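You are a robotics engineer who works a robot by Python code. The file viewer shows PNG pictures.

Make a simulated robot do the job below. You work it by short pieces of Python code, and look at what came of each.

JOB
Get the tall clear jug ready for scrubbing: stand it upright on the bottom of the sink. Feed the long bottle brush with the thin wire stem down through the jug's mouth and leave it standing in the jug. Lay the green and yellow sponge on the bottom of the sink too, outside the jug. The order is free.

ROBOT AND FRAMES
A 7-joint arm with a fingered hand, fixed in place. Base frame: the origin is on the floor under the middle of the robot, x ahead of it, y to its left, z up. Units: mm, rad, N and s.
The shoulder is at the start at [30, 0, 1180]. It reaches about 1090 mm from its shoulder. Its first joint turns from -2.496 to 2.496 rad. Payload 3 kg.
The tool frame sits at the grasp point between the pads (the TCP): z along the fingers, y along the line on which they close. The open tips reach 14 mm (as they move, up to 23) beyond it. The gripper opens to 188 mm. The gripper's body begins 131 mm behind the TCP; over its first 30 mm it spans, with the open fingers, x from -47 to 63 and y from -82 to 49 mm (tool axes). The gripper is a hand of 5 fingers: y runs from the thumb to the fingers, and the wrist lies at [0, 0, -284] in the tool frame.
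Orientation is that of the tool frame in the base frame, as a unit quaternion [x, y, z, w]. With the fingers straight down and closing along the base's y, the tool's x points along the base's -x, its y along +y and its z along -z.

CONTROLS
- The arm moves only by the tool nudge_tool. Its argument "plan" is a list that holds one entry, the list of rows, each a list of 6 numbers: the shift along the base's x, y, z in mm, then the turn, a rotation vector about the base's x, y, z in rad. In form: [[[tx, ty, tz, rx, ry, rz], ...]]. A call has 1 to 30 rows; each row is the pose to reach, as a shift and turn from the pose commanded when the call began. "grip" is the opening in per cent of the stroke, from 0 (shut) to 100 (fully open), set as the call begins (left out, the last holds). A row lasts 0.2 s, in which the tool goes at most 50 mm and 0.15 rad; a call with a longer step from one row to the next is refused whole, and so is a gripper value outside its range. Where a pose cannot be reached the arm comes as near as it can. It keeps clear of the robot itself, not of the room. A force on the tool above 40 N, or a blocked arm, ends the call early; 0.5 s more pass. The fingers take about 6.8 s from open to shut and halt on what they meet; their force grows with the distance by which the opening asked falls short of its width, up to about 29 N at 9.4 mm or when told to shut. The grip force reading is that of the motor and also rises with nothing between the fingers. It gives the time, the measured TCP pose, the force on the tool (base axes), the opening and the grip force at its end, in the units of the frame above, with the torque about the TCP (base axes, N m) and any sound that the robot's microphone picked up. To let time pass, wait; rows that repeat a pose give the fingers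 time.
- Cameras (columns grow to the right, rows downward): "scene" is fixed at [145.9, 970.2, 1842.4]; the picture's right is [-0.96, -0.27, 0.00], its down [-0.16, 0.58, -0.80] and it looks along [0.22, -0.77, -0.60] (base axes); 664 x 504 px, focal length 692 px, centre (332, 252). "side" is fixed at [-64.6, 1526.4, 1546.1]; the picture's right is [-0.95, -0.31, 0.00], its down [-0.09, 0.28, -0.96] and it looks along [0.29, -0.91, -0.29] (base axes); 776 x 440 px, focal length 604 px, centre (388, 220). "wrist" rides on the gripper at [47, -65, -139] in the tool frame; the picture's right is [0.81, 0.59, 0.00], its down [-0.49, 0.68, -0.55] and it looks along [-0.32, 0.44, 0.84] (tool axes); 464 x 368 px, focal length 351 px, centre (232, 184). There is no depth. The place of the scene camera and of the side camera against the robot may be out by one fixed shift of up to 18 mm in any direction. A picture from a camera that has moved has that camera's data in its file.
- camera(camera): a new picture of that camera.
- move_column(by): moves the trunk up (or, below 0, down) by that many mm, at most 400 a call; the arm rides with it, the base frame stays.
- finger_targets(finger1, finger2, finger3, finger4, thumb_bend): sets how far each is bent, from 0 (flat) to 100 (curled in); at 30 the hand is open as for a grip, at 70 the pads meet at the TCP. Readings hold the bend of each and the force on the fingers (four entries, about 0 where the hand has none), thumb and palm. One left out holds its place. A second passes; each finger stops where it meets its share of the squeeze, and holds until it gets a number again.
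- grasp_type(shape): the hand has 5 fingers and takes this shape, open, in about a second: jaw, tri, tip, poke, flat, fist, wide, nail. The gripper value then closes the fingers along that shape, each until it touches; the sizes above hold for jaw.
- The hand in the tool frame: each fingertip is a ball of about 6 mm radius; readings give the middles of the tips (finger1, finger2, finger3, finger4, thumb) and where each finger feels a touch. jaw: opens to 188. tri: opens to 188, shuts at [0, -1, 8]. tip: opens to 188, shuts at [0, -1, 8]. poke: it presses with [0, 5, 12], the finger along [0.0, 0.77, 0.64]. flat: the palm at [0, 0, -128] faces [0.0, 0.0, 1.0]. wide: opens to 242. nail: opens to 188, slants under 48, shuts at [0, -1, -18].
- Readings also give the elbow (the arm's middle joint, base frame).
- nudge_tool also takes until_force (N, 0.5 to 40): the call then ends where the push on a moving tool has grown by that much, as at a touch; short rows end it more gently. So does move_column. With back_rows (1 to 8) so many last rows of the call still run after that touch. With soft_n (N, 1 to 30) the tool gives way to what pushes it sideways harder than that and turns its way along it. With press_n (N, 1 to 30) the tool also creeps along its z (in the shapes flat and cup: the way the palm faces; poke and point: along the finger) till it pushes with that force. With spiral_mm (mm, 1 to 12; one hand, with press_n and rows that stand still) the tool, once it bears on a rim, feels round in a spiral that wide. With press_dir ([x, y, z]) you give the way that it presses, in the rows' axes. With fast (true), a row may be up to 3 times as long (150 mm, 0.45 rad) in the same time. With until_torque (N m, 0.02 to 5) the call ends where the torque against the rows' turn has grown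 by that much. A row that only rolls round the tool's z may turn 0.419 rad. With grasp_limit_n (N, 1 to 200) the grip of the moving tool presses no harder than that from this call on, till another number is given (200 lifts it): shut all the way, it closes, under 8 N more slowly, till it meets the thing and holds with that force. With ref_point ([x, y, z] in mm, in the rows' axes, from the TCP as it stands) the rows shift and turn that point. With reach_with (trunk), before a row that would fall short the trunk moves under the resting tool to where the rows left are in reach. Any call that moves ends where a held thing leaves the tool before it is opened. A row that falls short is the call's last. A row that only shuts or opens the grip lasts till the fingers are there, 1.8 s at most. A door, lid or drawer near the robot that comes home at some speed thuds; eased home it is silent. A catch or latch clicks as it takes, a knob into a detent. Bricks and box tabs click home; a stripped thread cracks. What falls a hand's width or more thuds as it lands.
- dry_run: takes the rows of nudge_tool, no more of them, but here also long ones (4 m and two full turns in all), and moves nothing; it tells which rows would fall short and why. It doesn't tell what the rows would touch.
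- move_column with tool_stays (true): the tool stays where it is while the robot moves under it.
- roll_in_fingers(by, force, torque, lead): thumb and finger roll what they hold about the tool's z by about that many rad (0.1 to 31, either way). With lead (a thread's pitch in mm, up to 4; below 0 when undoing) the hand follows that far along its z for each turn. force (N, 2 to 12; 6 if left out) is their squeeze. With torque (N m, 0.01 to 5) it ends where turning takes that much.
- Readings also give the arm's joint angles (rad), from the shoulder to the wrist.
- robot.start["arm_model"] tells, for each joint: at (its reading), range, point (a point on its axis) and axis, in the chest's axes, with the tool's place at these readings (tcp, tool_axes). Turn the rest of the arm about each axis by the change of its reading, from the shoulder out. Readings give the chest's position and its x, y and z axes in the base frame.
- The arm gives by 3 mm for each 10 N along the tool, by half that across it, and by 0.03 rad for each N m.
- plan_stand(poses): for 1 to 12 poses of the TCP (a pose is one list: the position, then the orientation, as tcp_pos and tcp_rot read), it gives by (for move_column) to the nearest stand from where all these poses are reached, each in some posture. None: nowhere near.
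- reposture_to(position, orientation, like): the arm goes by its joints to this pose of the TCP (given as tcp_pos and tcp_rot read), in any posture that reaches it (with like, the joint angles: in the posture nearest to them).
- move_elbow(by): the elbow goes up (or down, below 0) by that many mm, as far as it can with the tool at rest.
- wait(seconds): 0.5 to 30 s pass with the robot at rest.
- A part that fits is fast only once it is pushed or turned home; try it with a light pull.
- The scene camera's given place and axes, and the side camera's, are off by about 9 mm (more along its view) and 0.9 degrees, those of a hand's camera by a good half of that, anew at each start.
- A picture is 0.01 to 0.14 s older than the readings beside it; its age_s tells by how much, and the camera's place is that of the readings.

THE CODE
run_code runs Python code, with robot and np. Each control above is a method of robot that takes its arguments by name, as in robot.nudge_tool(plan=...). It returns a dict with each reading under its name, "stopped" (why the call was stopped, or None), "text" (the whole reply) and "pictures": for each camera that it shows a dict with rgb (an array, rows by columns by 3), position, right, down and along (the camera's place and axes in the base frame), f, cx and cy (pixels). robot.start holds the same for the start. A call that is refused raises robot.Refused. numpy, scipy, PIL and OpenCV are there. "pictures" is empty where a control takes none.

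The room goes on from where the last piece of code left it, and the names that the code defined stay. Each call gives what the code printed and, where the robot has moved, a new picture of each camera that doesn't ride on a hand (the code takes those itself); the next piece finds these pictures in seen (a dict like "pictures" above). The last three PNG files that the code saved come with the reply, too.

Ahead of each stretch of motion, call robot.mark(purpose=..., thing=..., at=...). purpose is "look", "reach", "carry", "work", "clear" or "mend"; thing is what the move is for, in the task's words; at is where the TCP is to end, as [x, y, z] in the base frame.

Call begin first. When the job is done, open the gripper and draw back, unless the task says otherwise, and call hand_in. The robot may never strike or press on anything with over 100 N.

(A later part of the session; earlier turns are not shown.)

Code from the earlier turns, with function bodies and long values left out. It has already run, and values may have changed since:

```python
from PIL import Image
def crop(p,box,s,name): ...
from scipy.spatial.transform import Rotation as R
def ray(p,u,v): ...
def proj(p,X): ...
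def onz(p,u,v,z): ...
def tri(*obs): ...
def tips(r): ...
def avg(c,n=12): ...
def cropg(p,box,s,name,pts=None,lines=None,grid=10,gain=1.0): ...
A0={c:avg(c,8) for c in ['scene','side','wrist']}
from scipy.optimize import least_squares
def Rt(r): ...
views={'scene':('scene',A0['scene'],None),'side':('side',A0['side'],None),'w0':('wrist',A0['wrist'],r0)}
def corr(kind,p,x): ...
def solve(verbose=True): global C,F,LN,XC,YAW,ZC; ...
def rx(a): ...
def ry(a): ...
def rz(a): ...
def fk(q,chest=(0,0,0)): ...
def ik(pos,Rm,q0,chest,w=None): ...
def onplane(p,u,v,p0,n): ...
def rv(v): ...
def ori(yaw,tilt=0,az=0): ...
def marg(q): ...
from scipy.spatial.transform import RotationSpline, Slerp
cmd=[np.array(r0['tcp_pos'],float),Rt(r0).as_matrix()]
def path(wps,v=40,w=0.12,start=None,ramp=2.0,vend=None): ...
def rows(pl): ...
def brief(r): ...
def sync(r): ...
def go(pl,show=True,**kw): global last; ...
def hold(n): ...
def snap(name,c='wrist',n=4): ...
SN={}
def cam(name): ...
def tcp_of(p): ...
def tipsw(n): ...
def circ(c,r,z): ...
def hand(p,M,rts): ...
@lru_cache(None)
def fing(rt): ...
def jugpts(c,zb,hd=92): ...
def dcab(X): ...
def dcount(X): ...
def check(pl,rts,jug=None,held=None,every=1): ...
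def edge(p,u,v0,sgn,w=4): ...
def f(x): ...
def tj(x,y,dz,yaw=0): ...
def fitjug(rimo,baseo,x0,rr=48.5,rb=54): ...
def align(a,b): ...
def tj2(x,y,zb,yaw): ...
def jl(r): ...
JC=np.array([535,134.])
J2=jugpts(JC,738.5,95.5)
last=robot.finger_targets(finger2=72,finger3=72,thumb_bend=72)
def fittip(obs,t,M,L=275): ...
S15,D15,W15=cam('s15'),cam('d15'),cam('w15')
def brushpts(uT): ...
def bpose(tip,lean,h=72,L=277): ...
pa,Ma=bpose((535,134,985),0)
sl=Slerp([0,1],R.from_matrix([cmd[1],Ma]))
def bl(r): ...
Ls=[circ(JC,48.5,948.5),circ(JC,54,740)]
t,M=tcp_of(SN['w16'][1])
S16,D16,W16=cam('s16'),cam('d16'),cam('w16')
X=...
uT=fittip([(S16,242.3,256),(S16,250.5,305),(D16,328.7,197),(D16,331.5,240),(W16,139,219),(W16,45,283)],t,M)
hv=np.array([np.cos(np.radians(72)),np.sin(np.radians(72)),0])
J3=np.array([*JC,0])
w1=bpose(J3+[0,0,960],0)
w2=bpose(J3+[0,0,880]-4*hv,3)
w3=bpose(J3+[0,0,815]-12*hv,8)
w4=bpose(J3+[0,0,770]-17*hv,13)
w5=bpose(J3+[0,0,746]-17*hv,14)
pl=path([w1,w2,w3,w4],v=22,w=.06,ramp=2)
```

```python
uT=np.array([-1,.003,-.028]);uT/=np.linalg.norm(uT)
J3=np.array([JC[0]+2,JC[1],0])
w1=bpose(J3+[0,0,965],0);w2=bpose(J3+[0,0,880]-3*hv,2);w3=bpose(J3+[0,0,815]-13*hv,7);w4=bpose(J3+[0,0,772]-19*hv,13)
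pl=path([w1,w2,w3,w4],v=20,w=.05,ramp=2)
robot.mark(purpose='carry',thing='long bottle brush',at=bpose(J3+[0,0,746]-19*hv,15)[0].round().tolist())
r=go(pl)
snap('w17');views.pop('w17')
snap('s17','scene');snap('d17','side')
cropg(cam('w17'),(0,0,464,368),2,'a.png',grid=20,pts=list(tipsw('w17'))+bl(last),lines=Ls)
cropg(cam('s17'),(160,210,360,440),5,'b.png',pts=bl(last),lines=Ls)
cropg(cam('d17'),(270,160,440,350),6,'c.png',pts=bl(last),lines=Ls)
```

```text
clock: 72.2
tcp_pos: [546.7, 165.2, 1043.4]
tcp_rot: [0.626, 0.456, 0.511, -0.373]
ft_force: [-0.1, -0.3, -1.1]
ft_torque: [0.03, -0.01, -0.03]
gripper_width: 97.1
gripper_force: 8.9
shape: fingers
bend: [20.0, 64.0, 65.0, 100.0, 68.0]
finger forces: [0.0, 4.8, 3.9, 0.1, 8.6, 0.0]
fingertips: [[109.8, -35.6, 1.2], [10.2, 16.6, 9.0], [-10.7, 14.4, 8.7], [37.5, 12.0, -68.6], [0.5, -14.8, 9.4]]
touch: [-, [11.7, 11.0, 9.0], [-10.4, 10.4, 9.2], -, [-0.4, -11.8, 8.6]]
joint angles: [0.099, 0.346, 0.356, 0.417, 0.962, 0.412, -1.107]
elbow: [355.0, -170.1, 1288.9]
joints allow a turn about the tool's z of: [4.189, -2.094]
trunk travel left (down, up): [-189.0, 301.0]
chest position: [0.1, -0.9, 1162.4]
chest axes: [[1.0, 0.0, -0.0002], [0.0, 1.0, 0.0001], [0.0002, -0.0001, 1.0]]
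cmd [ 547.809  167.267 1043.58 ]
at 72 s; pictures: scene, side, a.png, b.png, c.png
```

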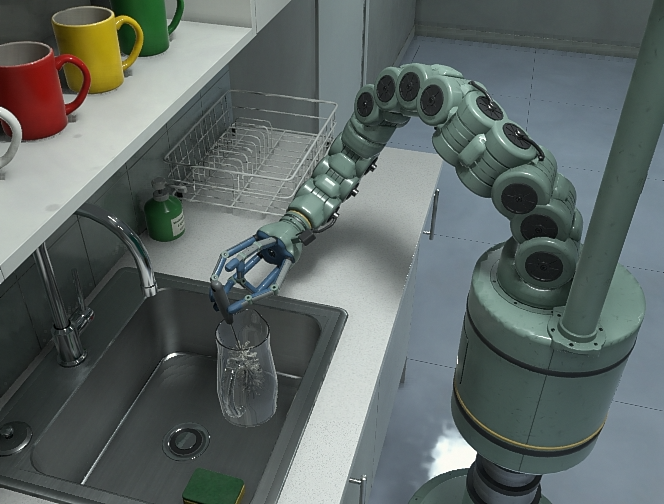

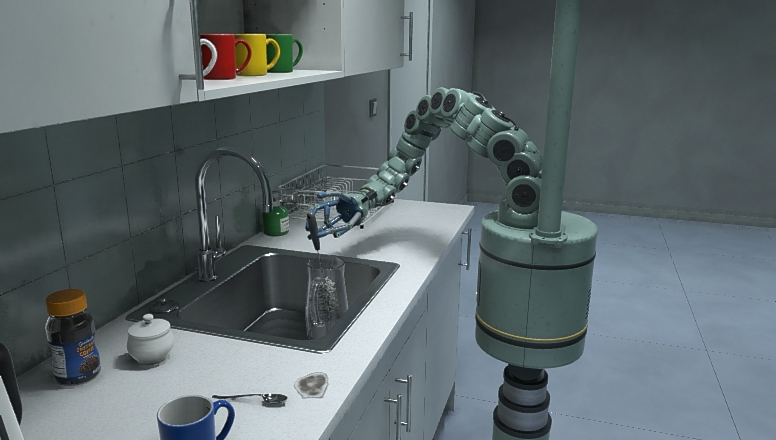

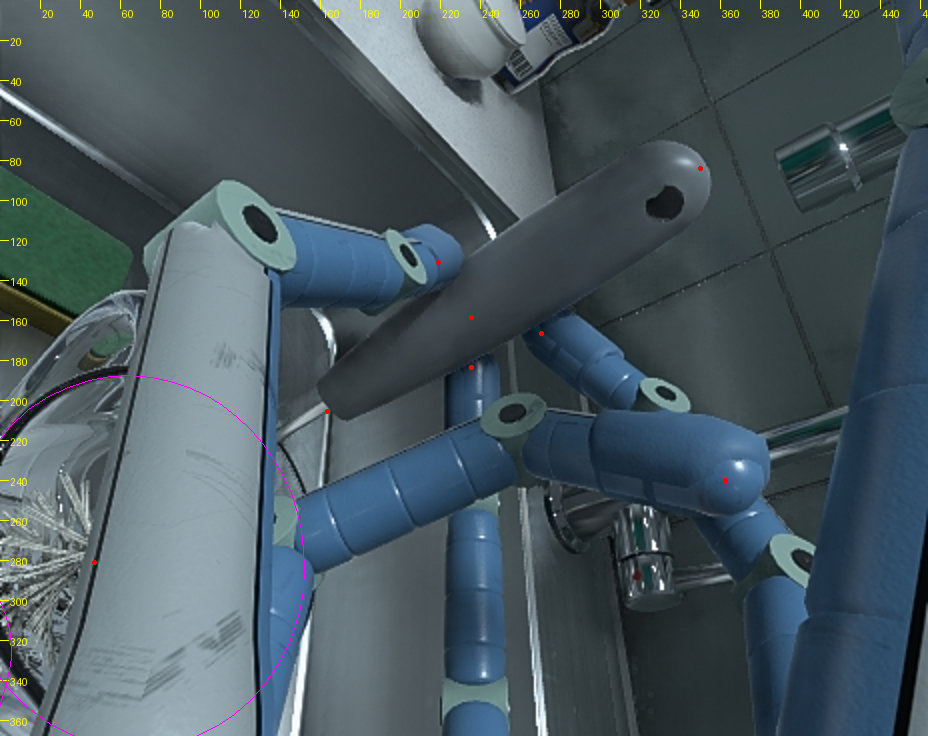

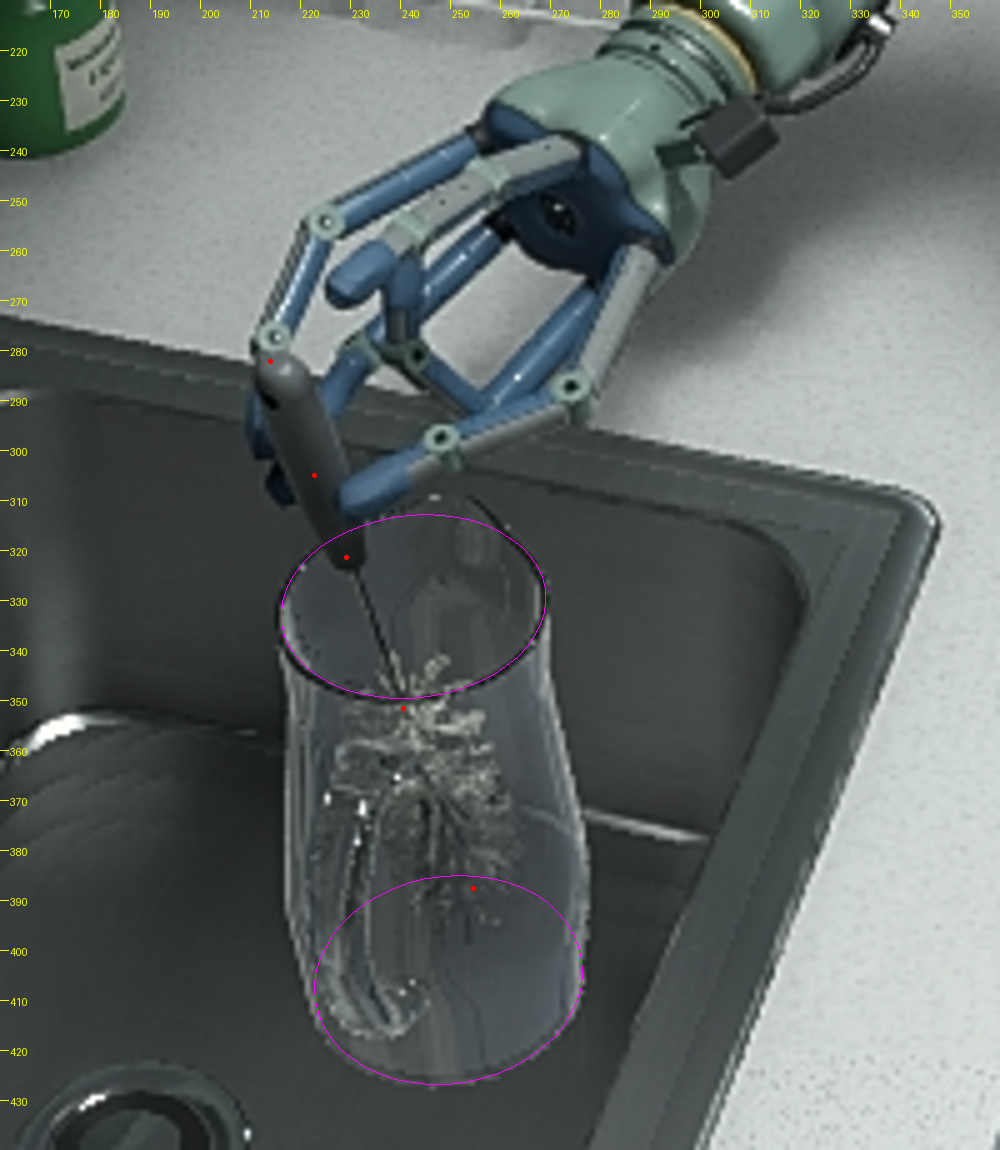

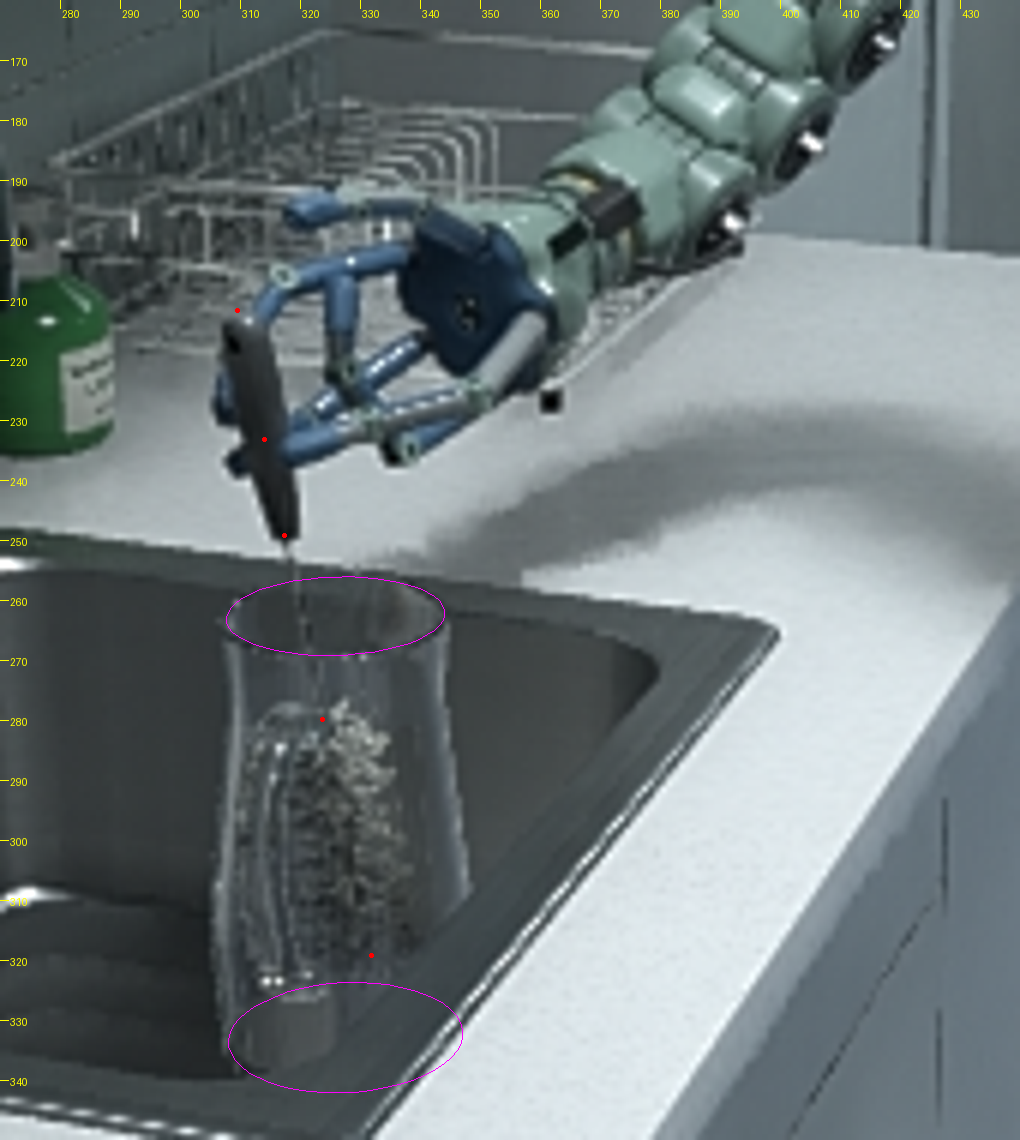

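```python
pl=[bpose(J3+[0,0,z]-19*hv,l) for z,l in [(768,14),(764,15),(760,15.7),(757,16),(754,16),(751,16),(748,16),(745,16),(742,16),(739,16),(736,16)]]
check(pl[-1:],[115,19,18,6,15],J2,held=brushpts(uT))
r=go(pl,until_force=2.0)
print(bl(last))
snap('w18');views.pop('w18')
snap('s18','scene');snap('d18','side')
cropg(cam('w18'),(0,0,464,368),2,'a.png',grid=20,pts=list(tipsw('w18'))+bl(last),lines=Ls)
cropg(cam('s18'),(160,210,360,440),5,'b.png',pts=bl(last),lines=Ls)
cropg(cam('d18'),(270,160,440,350),6,'c.png',pts=bl(last),lines=Ls)
```

```text
0 [ 552.  181. 1004.] q[ 0.04  0.37  0.36  0.41  1.01  0.4  -1.15] e0 cab193 cnt82 tap92 rack131 jug25 | held cnt-9 tap77 rack392 cab347 body340 jug5
clock: 75.0
tcp_pos: [552.7, 178.5, 1013.9]
tcp_rot: [0.638, 0.466, 0.495, -0.361]
ft_force: [-0.2, 0.3, 0.7]
ft_torque: [0.0, -0.01, 0.0]
gripper_width: 97.1
gripper_force: 9.0
shape: fingers
bend: [20.0, 64.0, 65.0, 100.0, 68.0]
finger forces: [0.0, 4.5, 4.3, 0.0, 8.9, 0.0]
fingertips: [[109.8, -35.6, 1.2], [10.2, 16.6, 9.0], [-10.7, 14.4, 8.7], [37.5, 12.0, -68.6], [0.5, -14.8, 9.4]]
touch: [-, [11.9, 12.0, 8.6], [-10.4, 11.6, 8.7], -, [0.2, -11.7, 8.6]]
joint angles: [0.038, 0.361, 0.361, 0.407, 0.988, 0.396, -1.122]
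elbow: [367.1, -152.6, 1272.4]
joints allow a turn about the tool's z of: [4.189, -1.92]
trunk travel left (down, up): [-186.0, 304.0]
chest position: [-0.1, -0.8, 1162.4]
chest axes: [[1.0, 0.0, 0.0], [0.0, 1.0, 0.0], [0.0, 0.0, 1.0]]
stopped in row 10: the force on the tool changed by as much as was asked; the commanded pose now lies on the row's line, as far along as the tool got
cmd [ 552.7  178.5 1013.9]
[array([ 560.288,  202.97 , 1072.337]), array([ 555.21 ,  186.34 , 1011.784]), array([551.341, 173.67 , 965.648]), array([543.523, 148.065, 872.416]), array([532.885, 113.221, 745.543])]
at 75 s; pictures: scene, side, a.png, b.png, c.png
```

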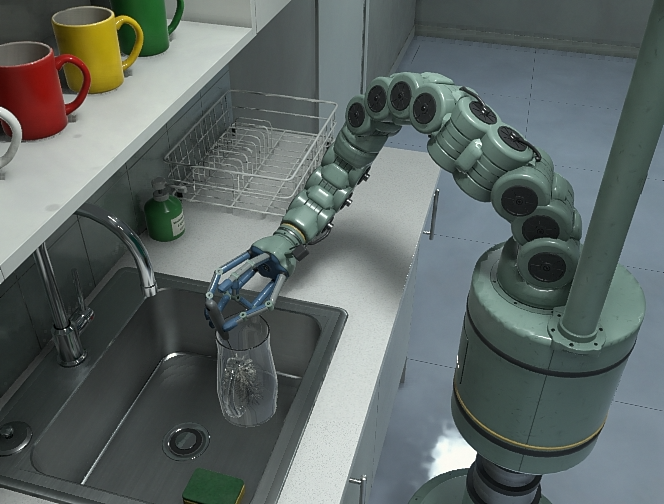

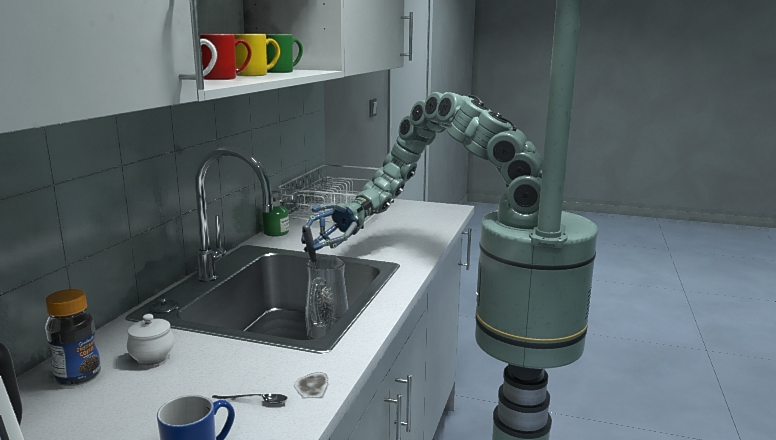

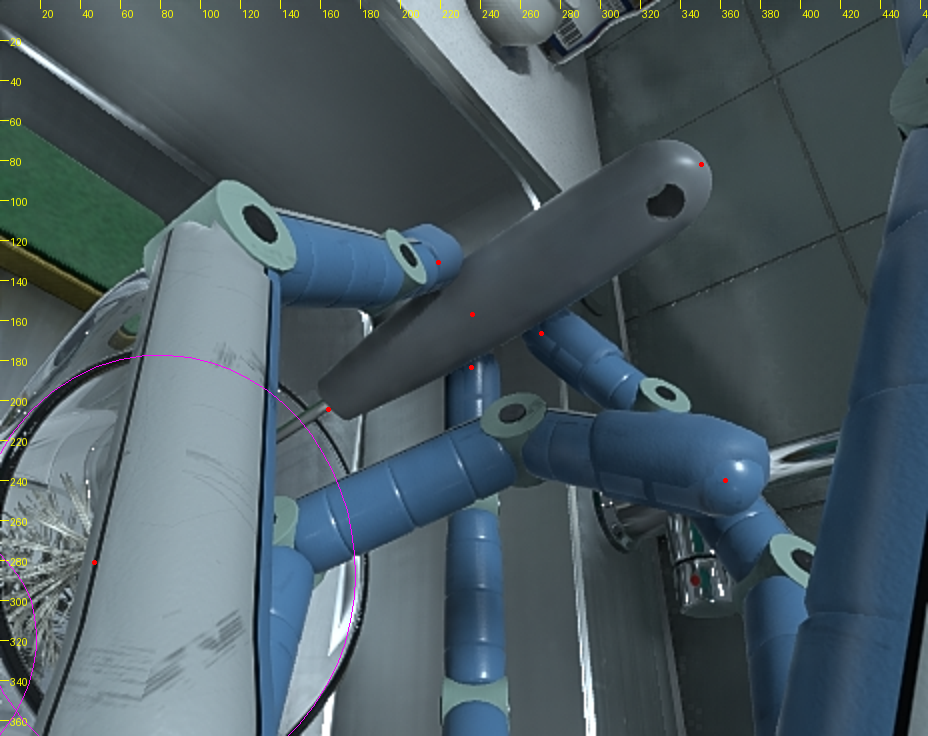

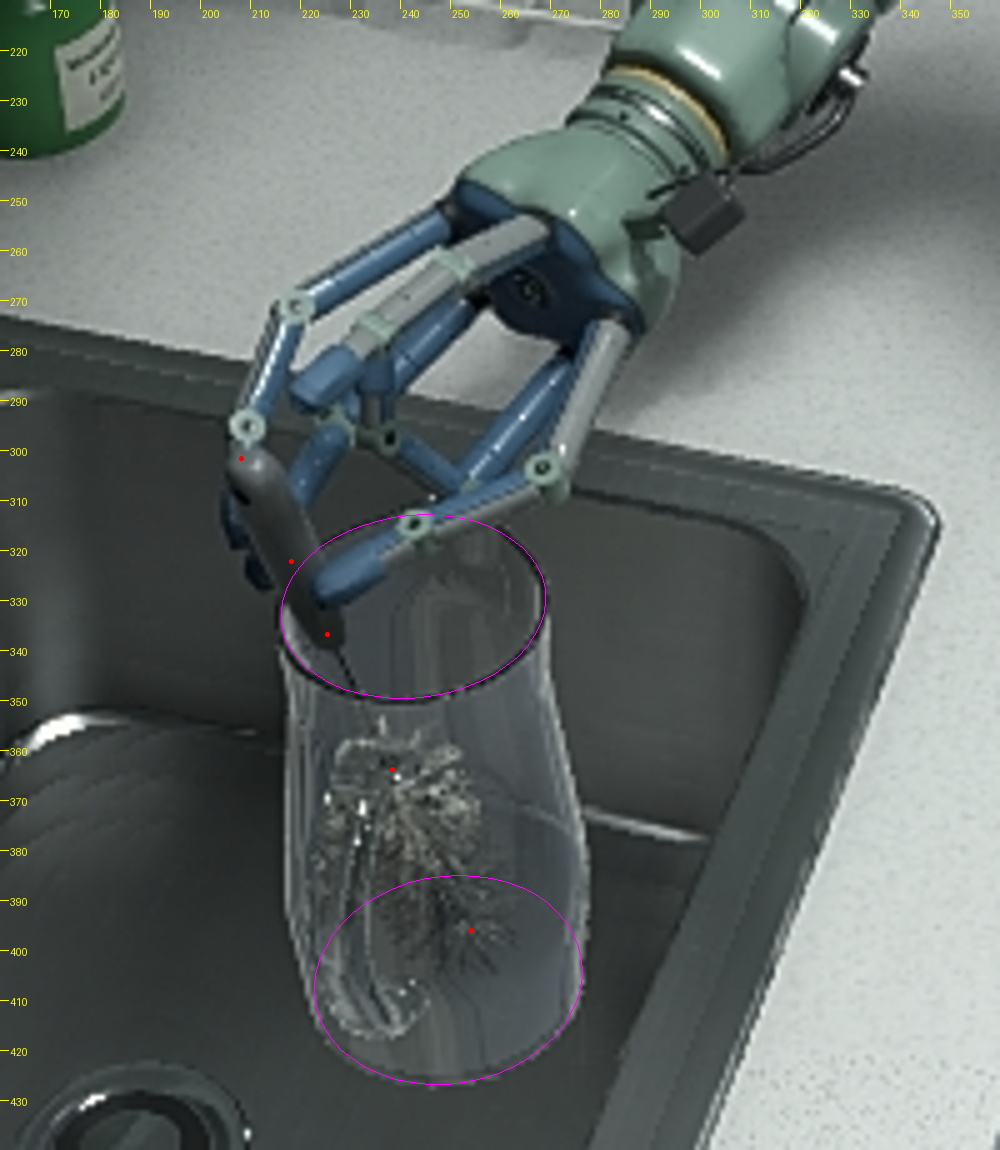

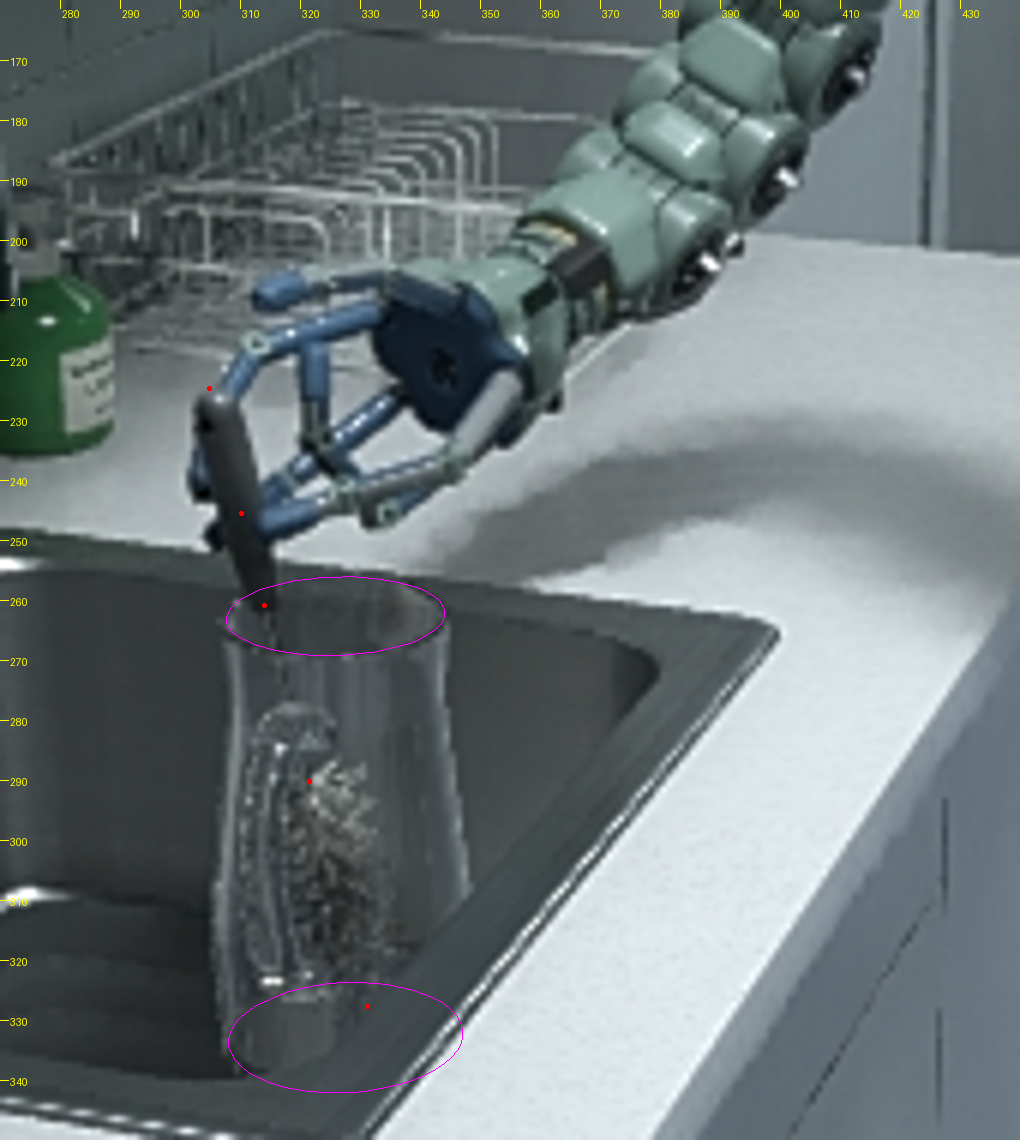

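```python
Mr=cmd[1].copy();p1=cmd[0]-70*Mr[:,2]+[0,0,25]
pl1=path([(p1,Mr)],v=28)
pend=np.array([480,20,1160.]);pl2=path([(pend,ori(72-180,55,72))],start=pl1[-1],v=30,w=.08)
check(hold(1)+pl1,[115,39,39,6,39],J2);check(pl2,100,J2,every=2)
d=robot.dry_run(plan=[rows(pl1+pl2)])['text'];print(d);assert d.startswith('every row')
robot.mark(purpose='clear',thing='long bottle brush',at=pend.tolist())
last=robot.finger_targets(finger2=56,finger3=56,thumb_bend=56);print(last['bend'],last['finger forces'],last['text'][-200:])
assert max(last['finger forces'])<0.6
r=go(pl1,show=False);print(r['stopped'],r['finger forces'])
assert not r['stopped']
r=go(pl2,grip=100)
snap('w19');views.pop('w19')
snap('s19','scene');snap('d19','side')
cropg(cam('w19'),(0,0,464,368),2,'a.png',grid=20,lines=Ls)
cropg(cam('s19'),(140,270,340,504),5,'b.png',lines=Ls)
cropg(cam('d19'),(250,190,420,350),6,'c.png',lines=Ls)
```

```text
0 [ 553.  178. 1014.] q[ 0.04  0.36  0.36  0.41  0.99  0.4  -1.12] e0 cab191 cnt91 tap92 rack133 jug30
1 [ 550.  171. 1019.] q[ 0.06  0.36  0.36  0.41  0.97  0.4  -1.11] e0 cab192 cnt93 tap95 rack131 jug33
2 [ 545.  156. 1029.] q[ 0.11  0.35  0.35  0.41  0.93  0.4  -1.09] e0 cab194 cnt94 tap102 rack128 jug38
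3 [ 539.  137. 1041.] q[ 0.16  0.34  0.35  0.41  0.88  0.41 -1.05] e0 cab198 cnt100 tap114 rack124 jug52
4 [ 534.  122. 1051.] q[ 0.2   0.33  0.34  0.41  0.85  0.42 -1.03] e0 cab202 cnt105 tap126 rack121 jug65
5 [ 532.  114. 1056.] q[ 0.22  0.32  0.34  0.41  0.83  0.42 -1.01] e0 cab203 cnt107 tap132 rack120 jug72
0 [ 528.  107. 1064.] q[ 0.25  0.31  0.33  0.42  0.81  0.41 -0.98] e0 cab201 cnt77 tap126 rack127 jug15
2 [ 511.   76. 1099.] q[ 0.35  0.25  0.28  0.43  0.72  0.4  -0.82] e0 cab180 cnt95 tap154 rack168 jug70
4 [ 492.   41. 1137.] q[ 0.43  0.19  0.22  0.43  0.64  0.42 -0.64] e0 cab146 cnt133 tap187 rack204 jug135
6 [ 480.   20. 1160.] q[ 0.46  0.16  0.19  0.41  0.59  0.44 -0.53] e0 cab128 cnt160 tap208 rack202 jug175
every row is in reach
fingertips at the last pose, as now bent (base frame): [[465.0, 94.0, 1249.0], [499.0, 29.0, 1163.0], [494.0, 18.0, 1145.0], [480.0, -15.0, 1229.0], [467.0, 33.0, 1154.0]]
[20.0, 56.0, 56.0, 100.0, 56.0] [0.1, 0.0, 0.1, 0.0, 0.1, 0.0]  0.986, 0.396, -1.124]
elbow: [367.5, -154.2, 1273.8]
trunk travel left (down, up): [-186.0, 304.0]
chest position: [-0.1, -0.8, 1162.4]
chest axes: [[1.0, 0.0, 0.0], [0.0, 1.0, 0.0], [0.0, 0.0, 1.0]]
None [0.0, 0.0, 0.0, 0.0, 0.1, 0.1]
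clock: 79.5
tcp_pos: [478.8, 21.4, 1160.5]
tcp_rot: [0.72, 0.518, 0.374, -0.27]
ft_force: [-0.6, 0.2, 0.2]
ft_torque: [0.01, 0.0, 0.0]
gripper_width: 188.0
gripper_force: 0.1
shape: jaw
bend: [30.0, 30.0, 30.0, 30.0, 30.0]
finger forces: [0.0, 0.0, 0.0, 0.1, 0.0, 0.0]
fingertips: [[94.8, -30.5, 7.8], [59.1, 81.2, 8.0], [-58.8, 80.9, 8.3], [-94.6, -30.9, 8.6], [0.5, -100.5, 8.6]]
joint angles: [0.527, 0.164, 0.122, 0.421, 0.709, 0.454, -0.59]
elbow: [244.5, -181.6, 1477.2]
joints allow a turn about the tool's z of: [3.665, -2.793]
trunk travel left (down, up): [-186.0, 304.0]
chest position: [0.1, -0.9, 1162.4]
chest axes: [[1.0, 0.0, -0.0002], [0.0, 1.0, 0.0001], [0.0002, -0.0001, 1.0]]
cmd [ 480.   20. 1160.]
at 79 s; pictures: scene, side, a.png, b.png, c.png
```

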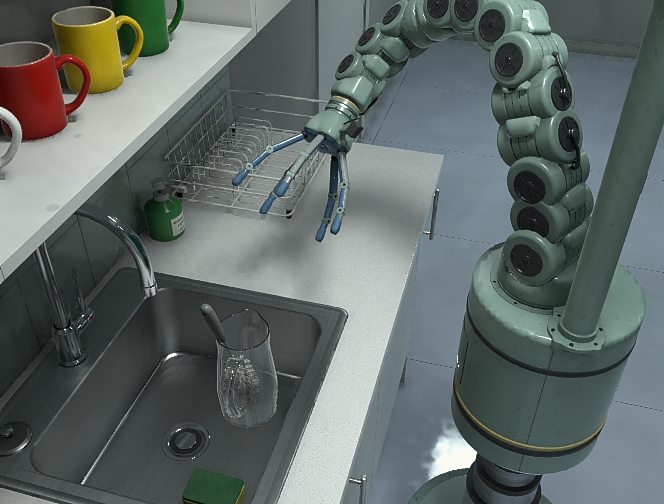

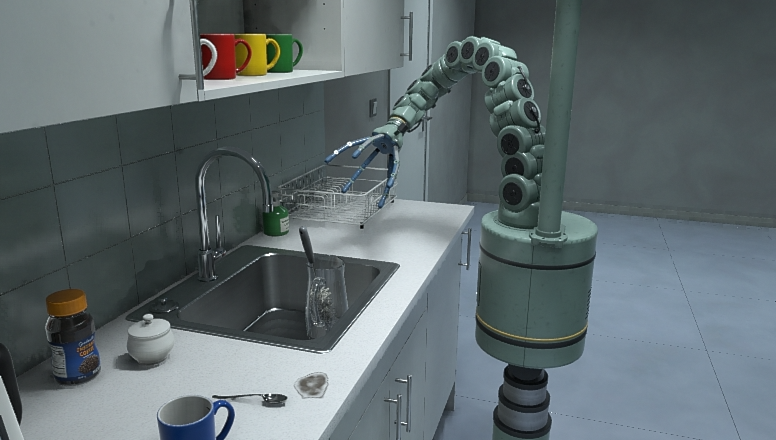

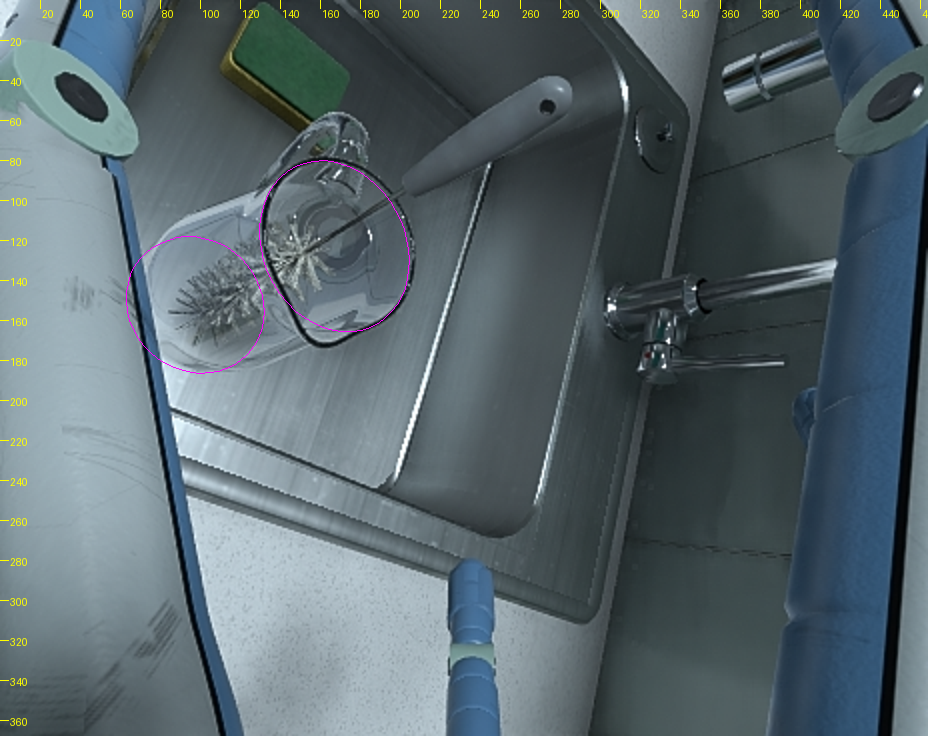

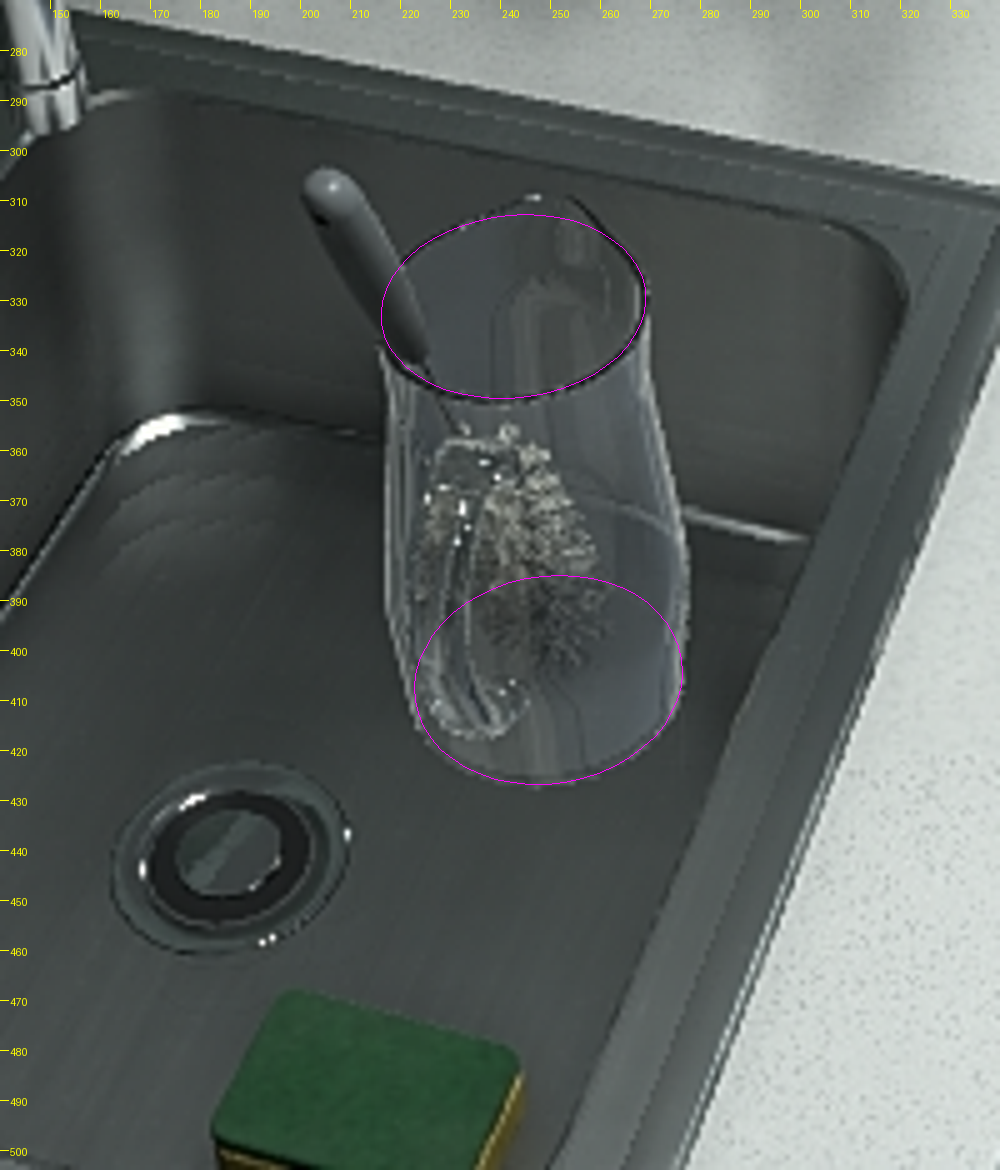

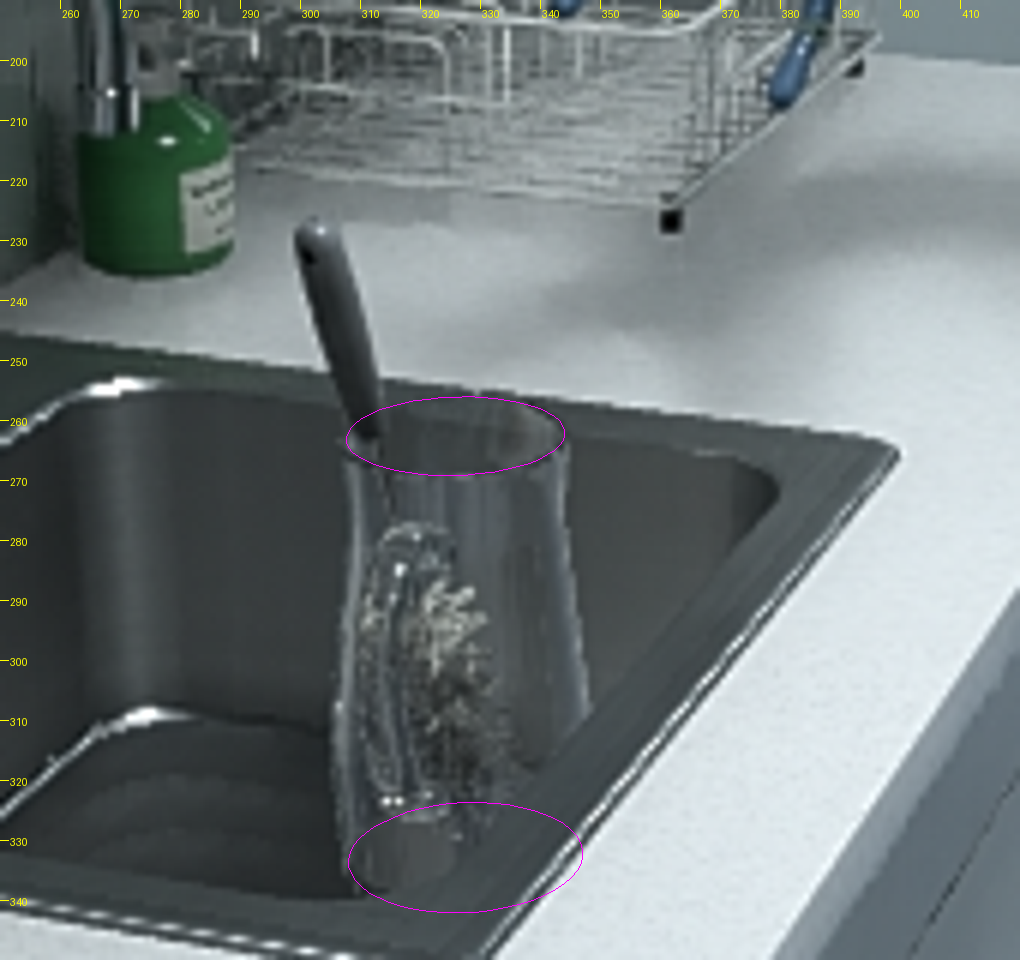

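```python
a=avg('scene',4)['rgb'].astype(int);b=avg('side',4)['rgb'].astype(int)
print('change in sink',abs(a-SN['s19'][1]['rgb'])[290:504,150:300].max())
Image.fromarray(np.clip(abs(a-A0['scene']['rgb'])*3,0,255).astype(np.uint8)).save('a.png')
Image.fromarray(np.clip(abs(b-A0['side']['rgb'])*3,0,255).astype(np.uint8)).save('b.png')
```

```text
change in sink 3
at 79 s; pictures: a.png, b.png
```

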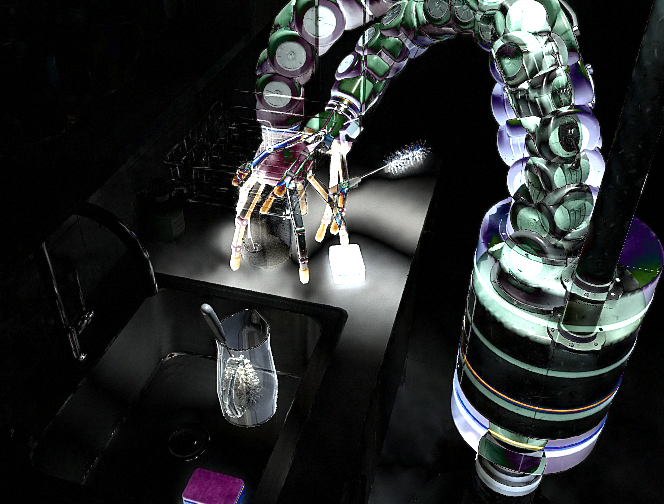

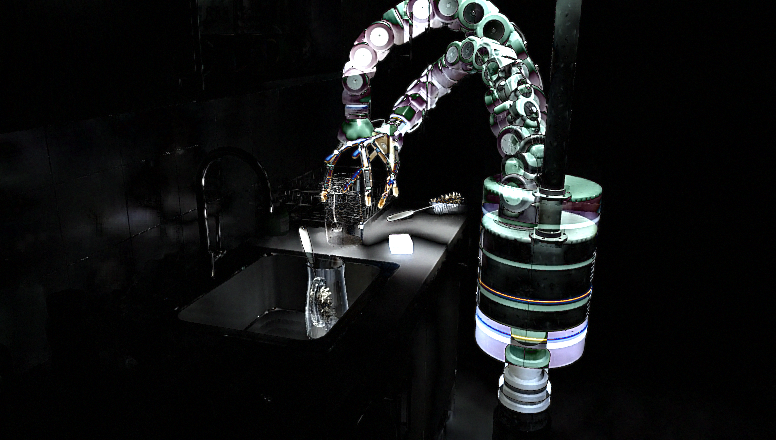

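Request:
hand_in()

```text
Handed in.
```

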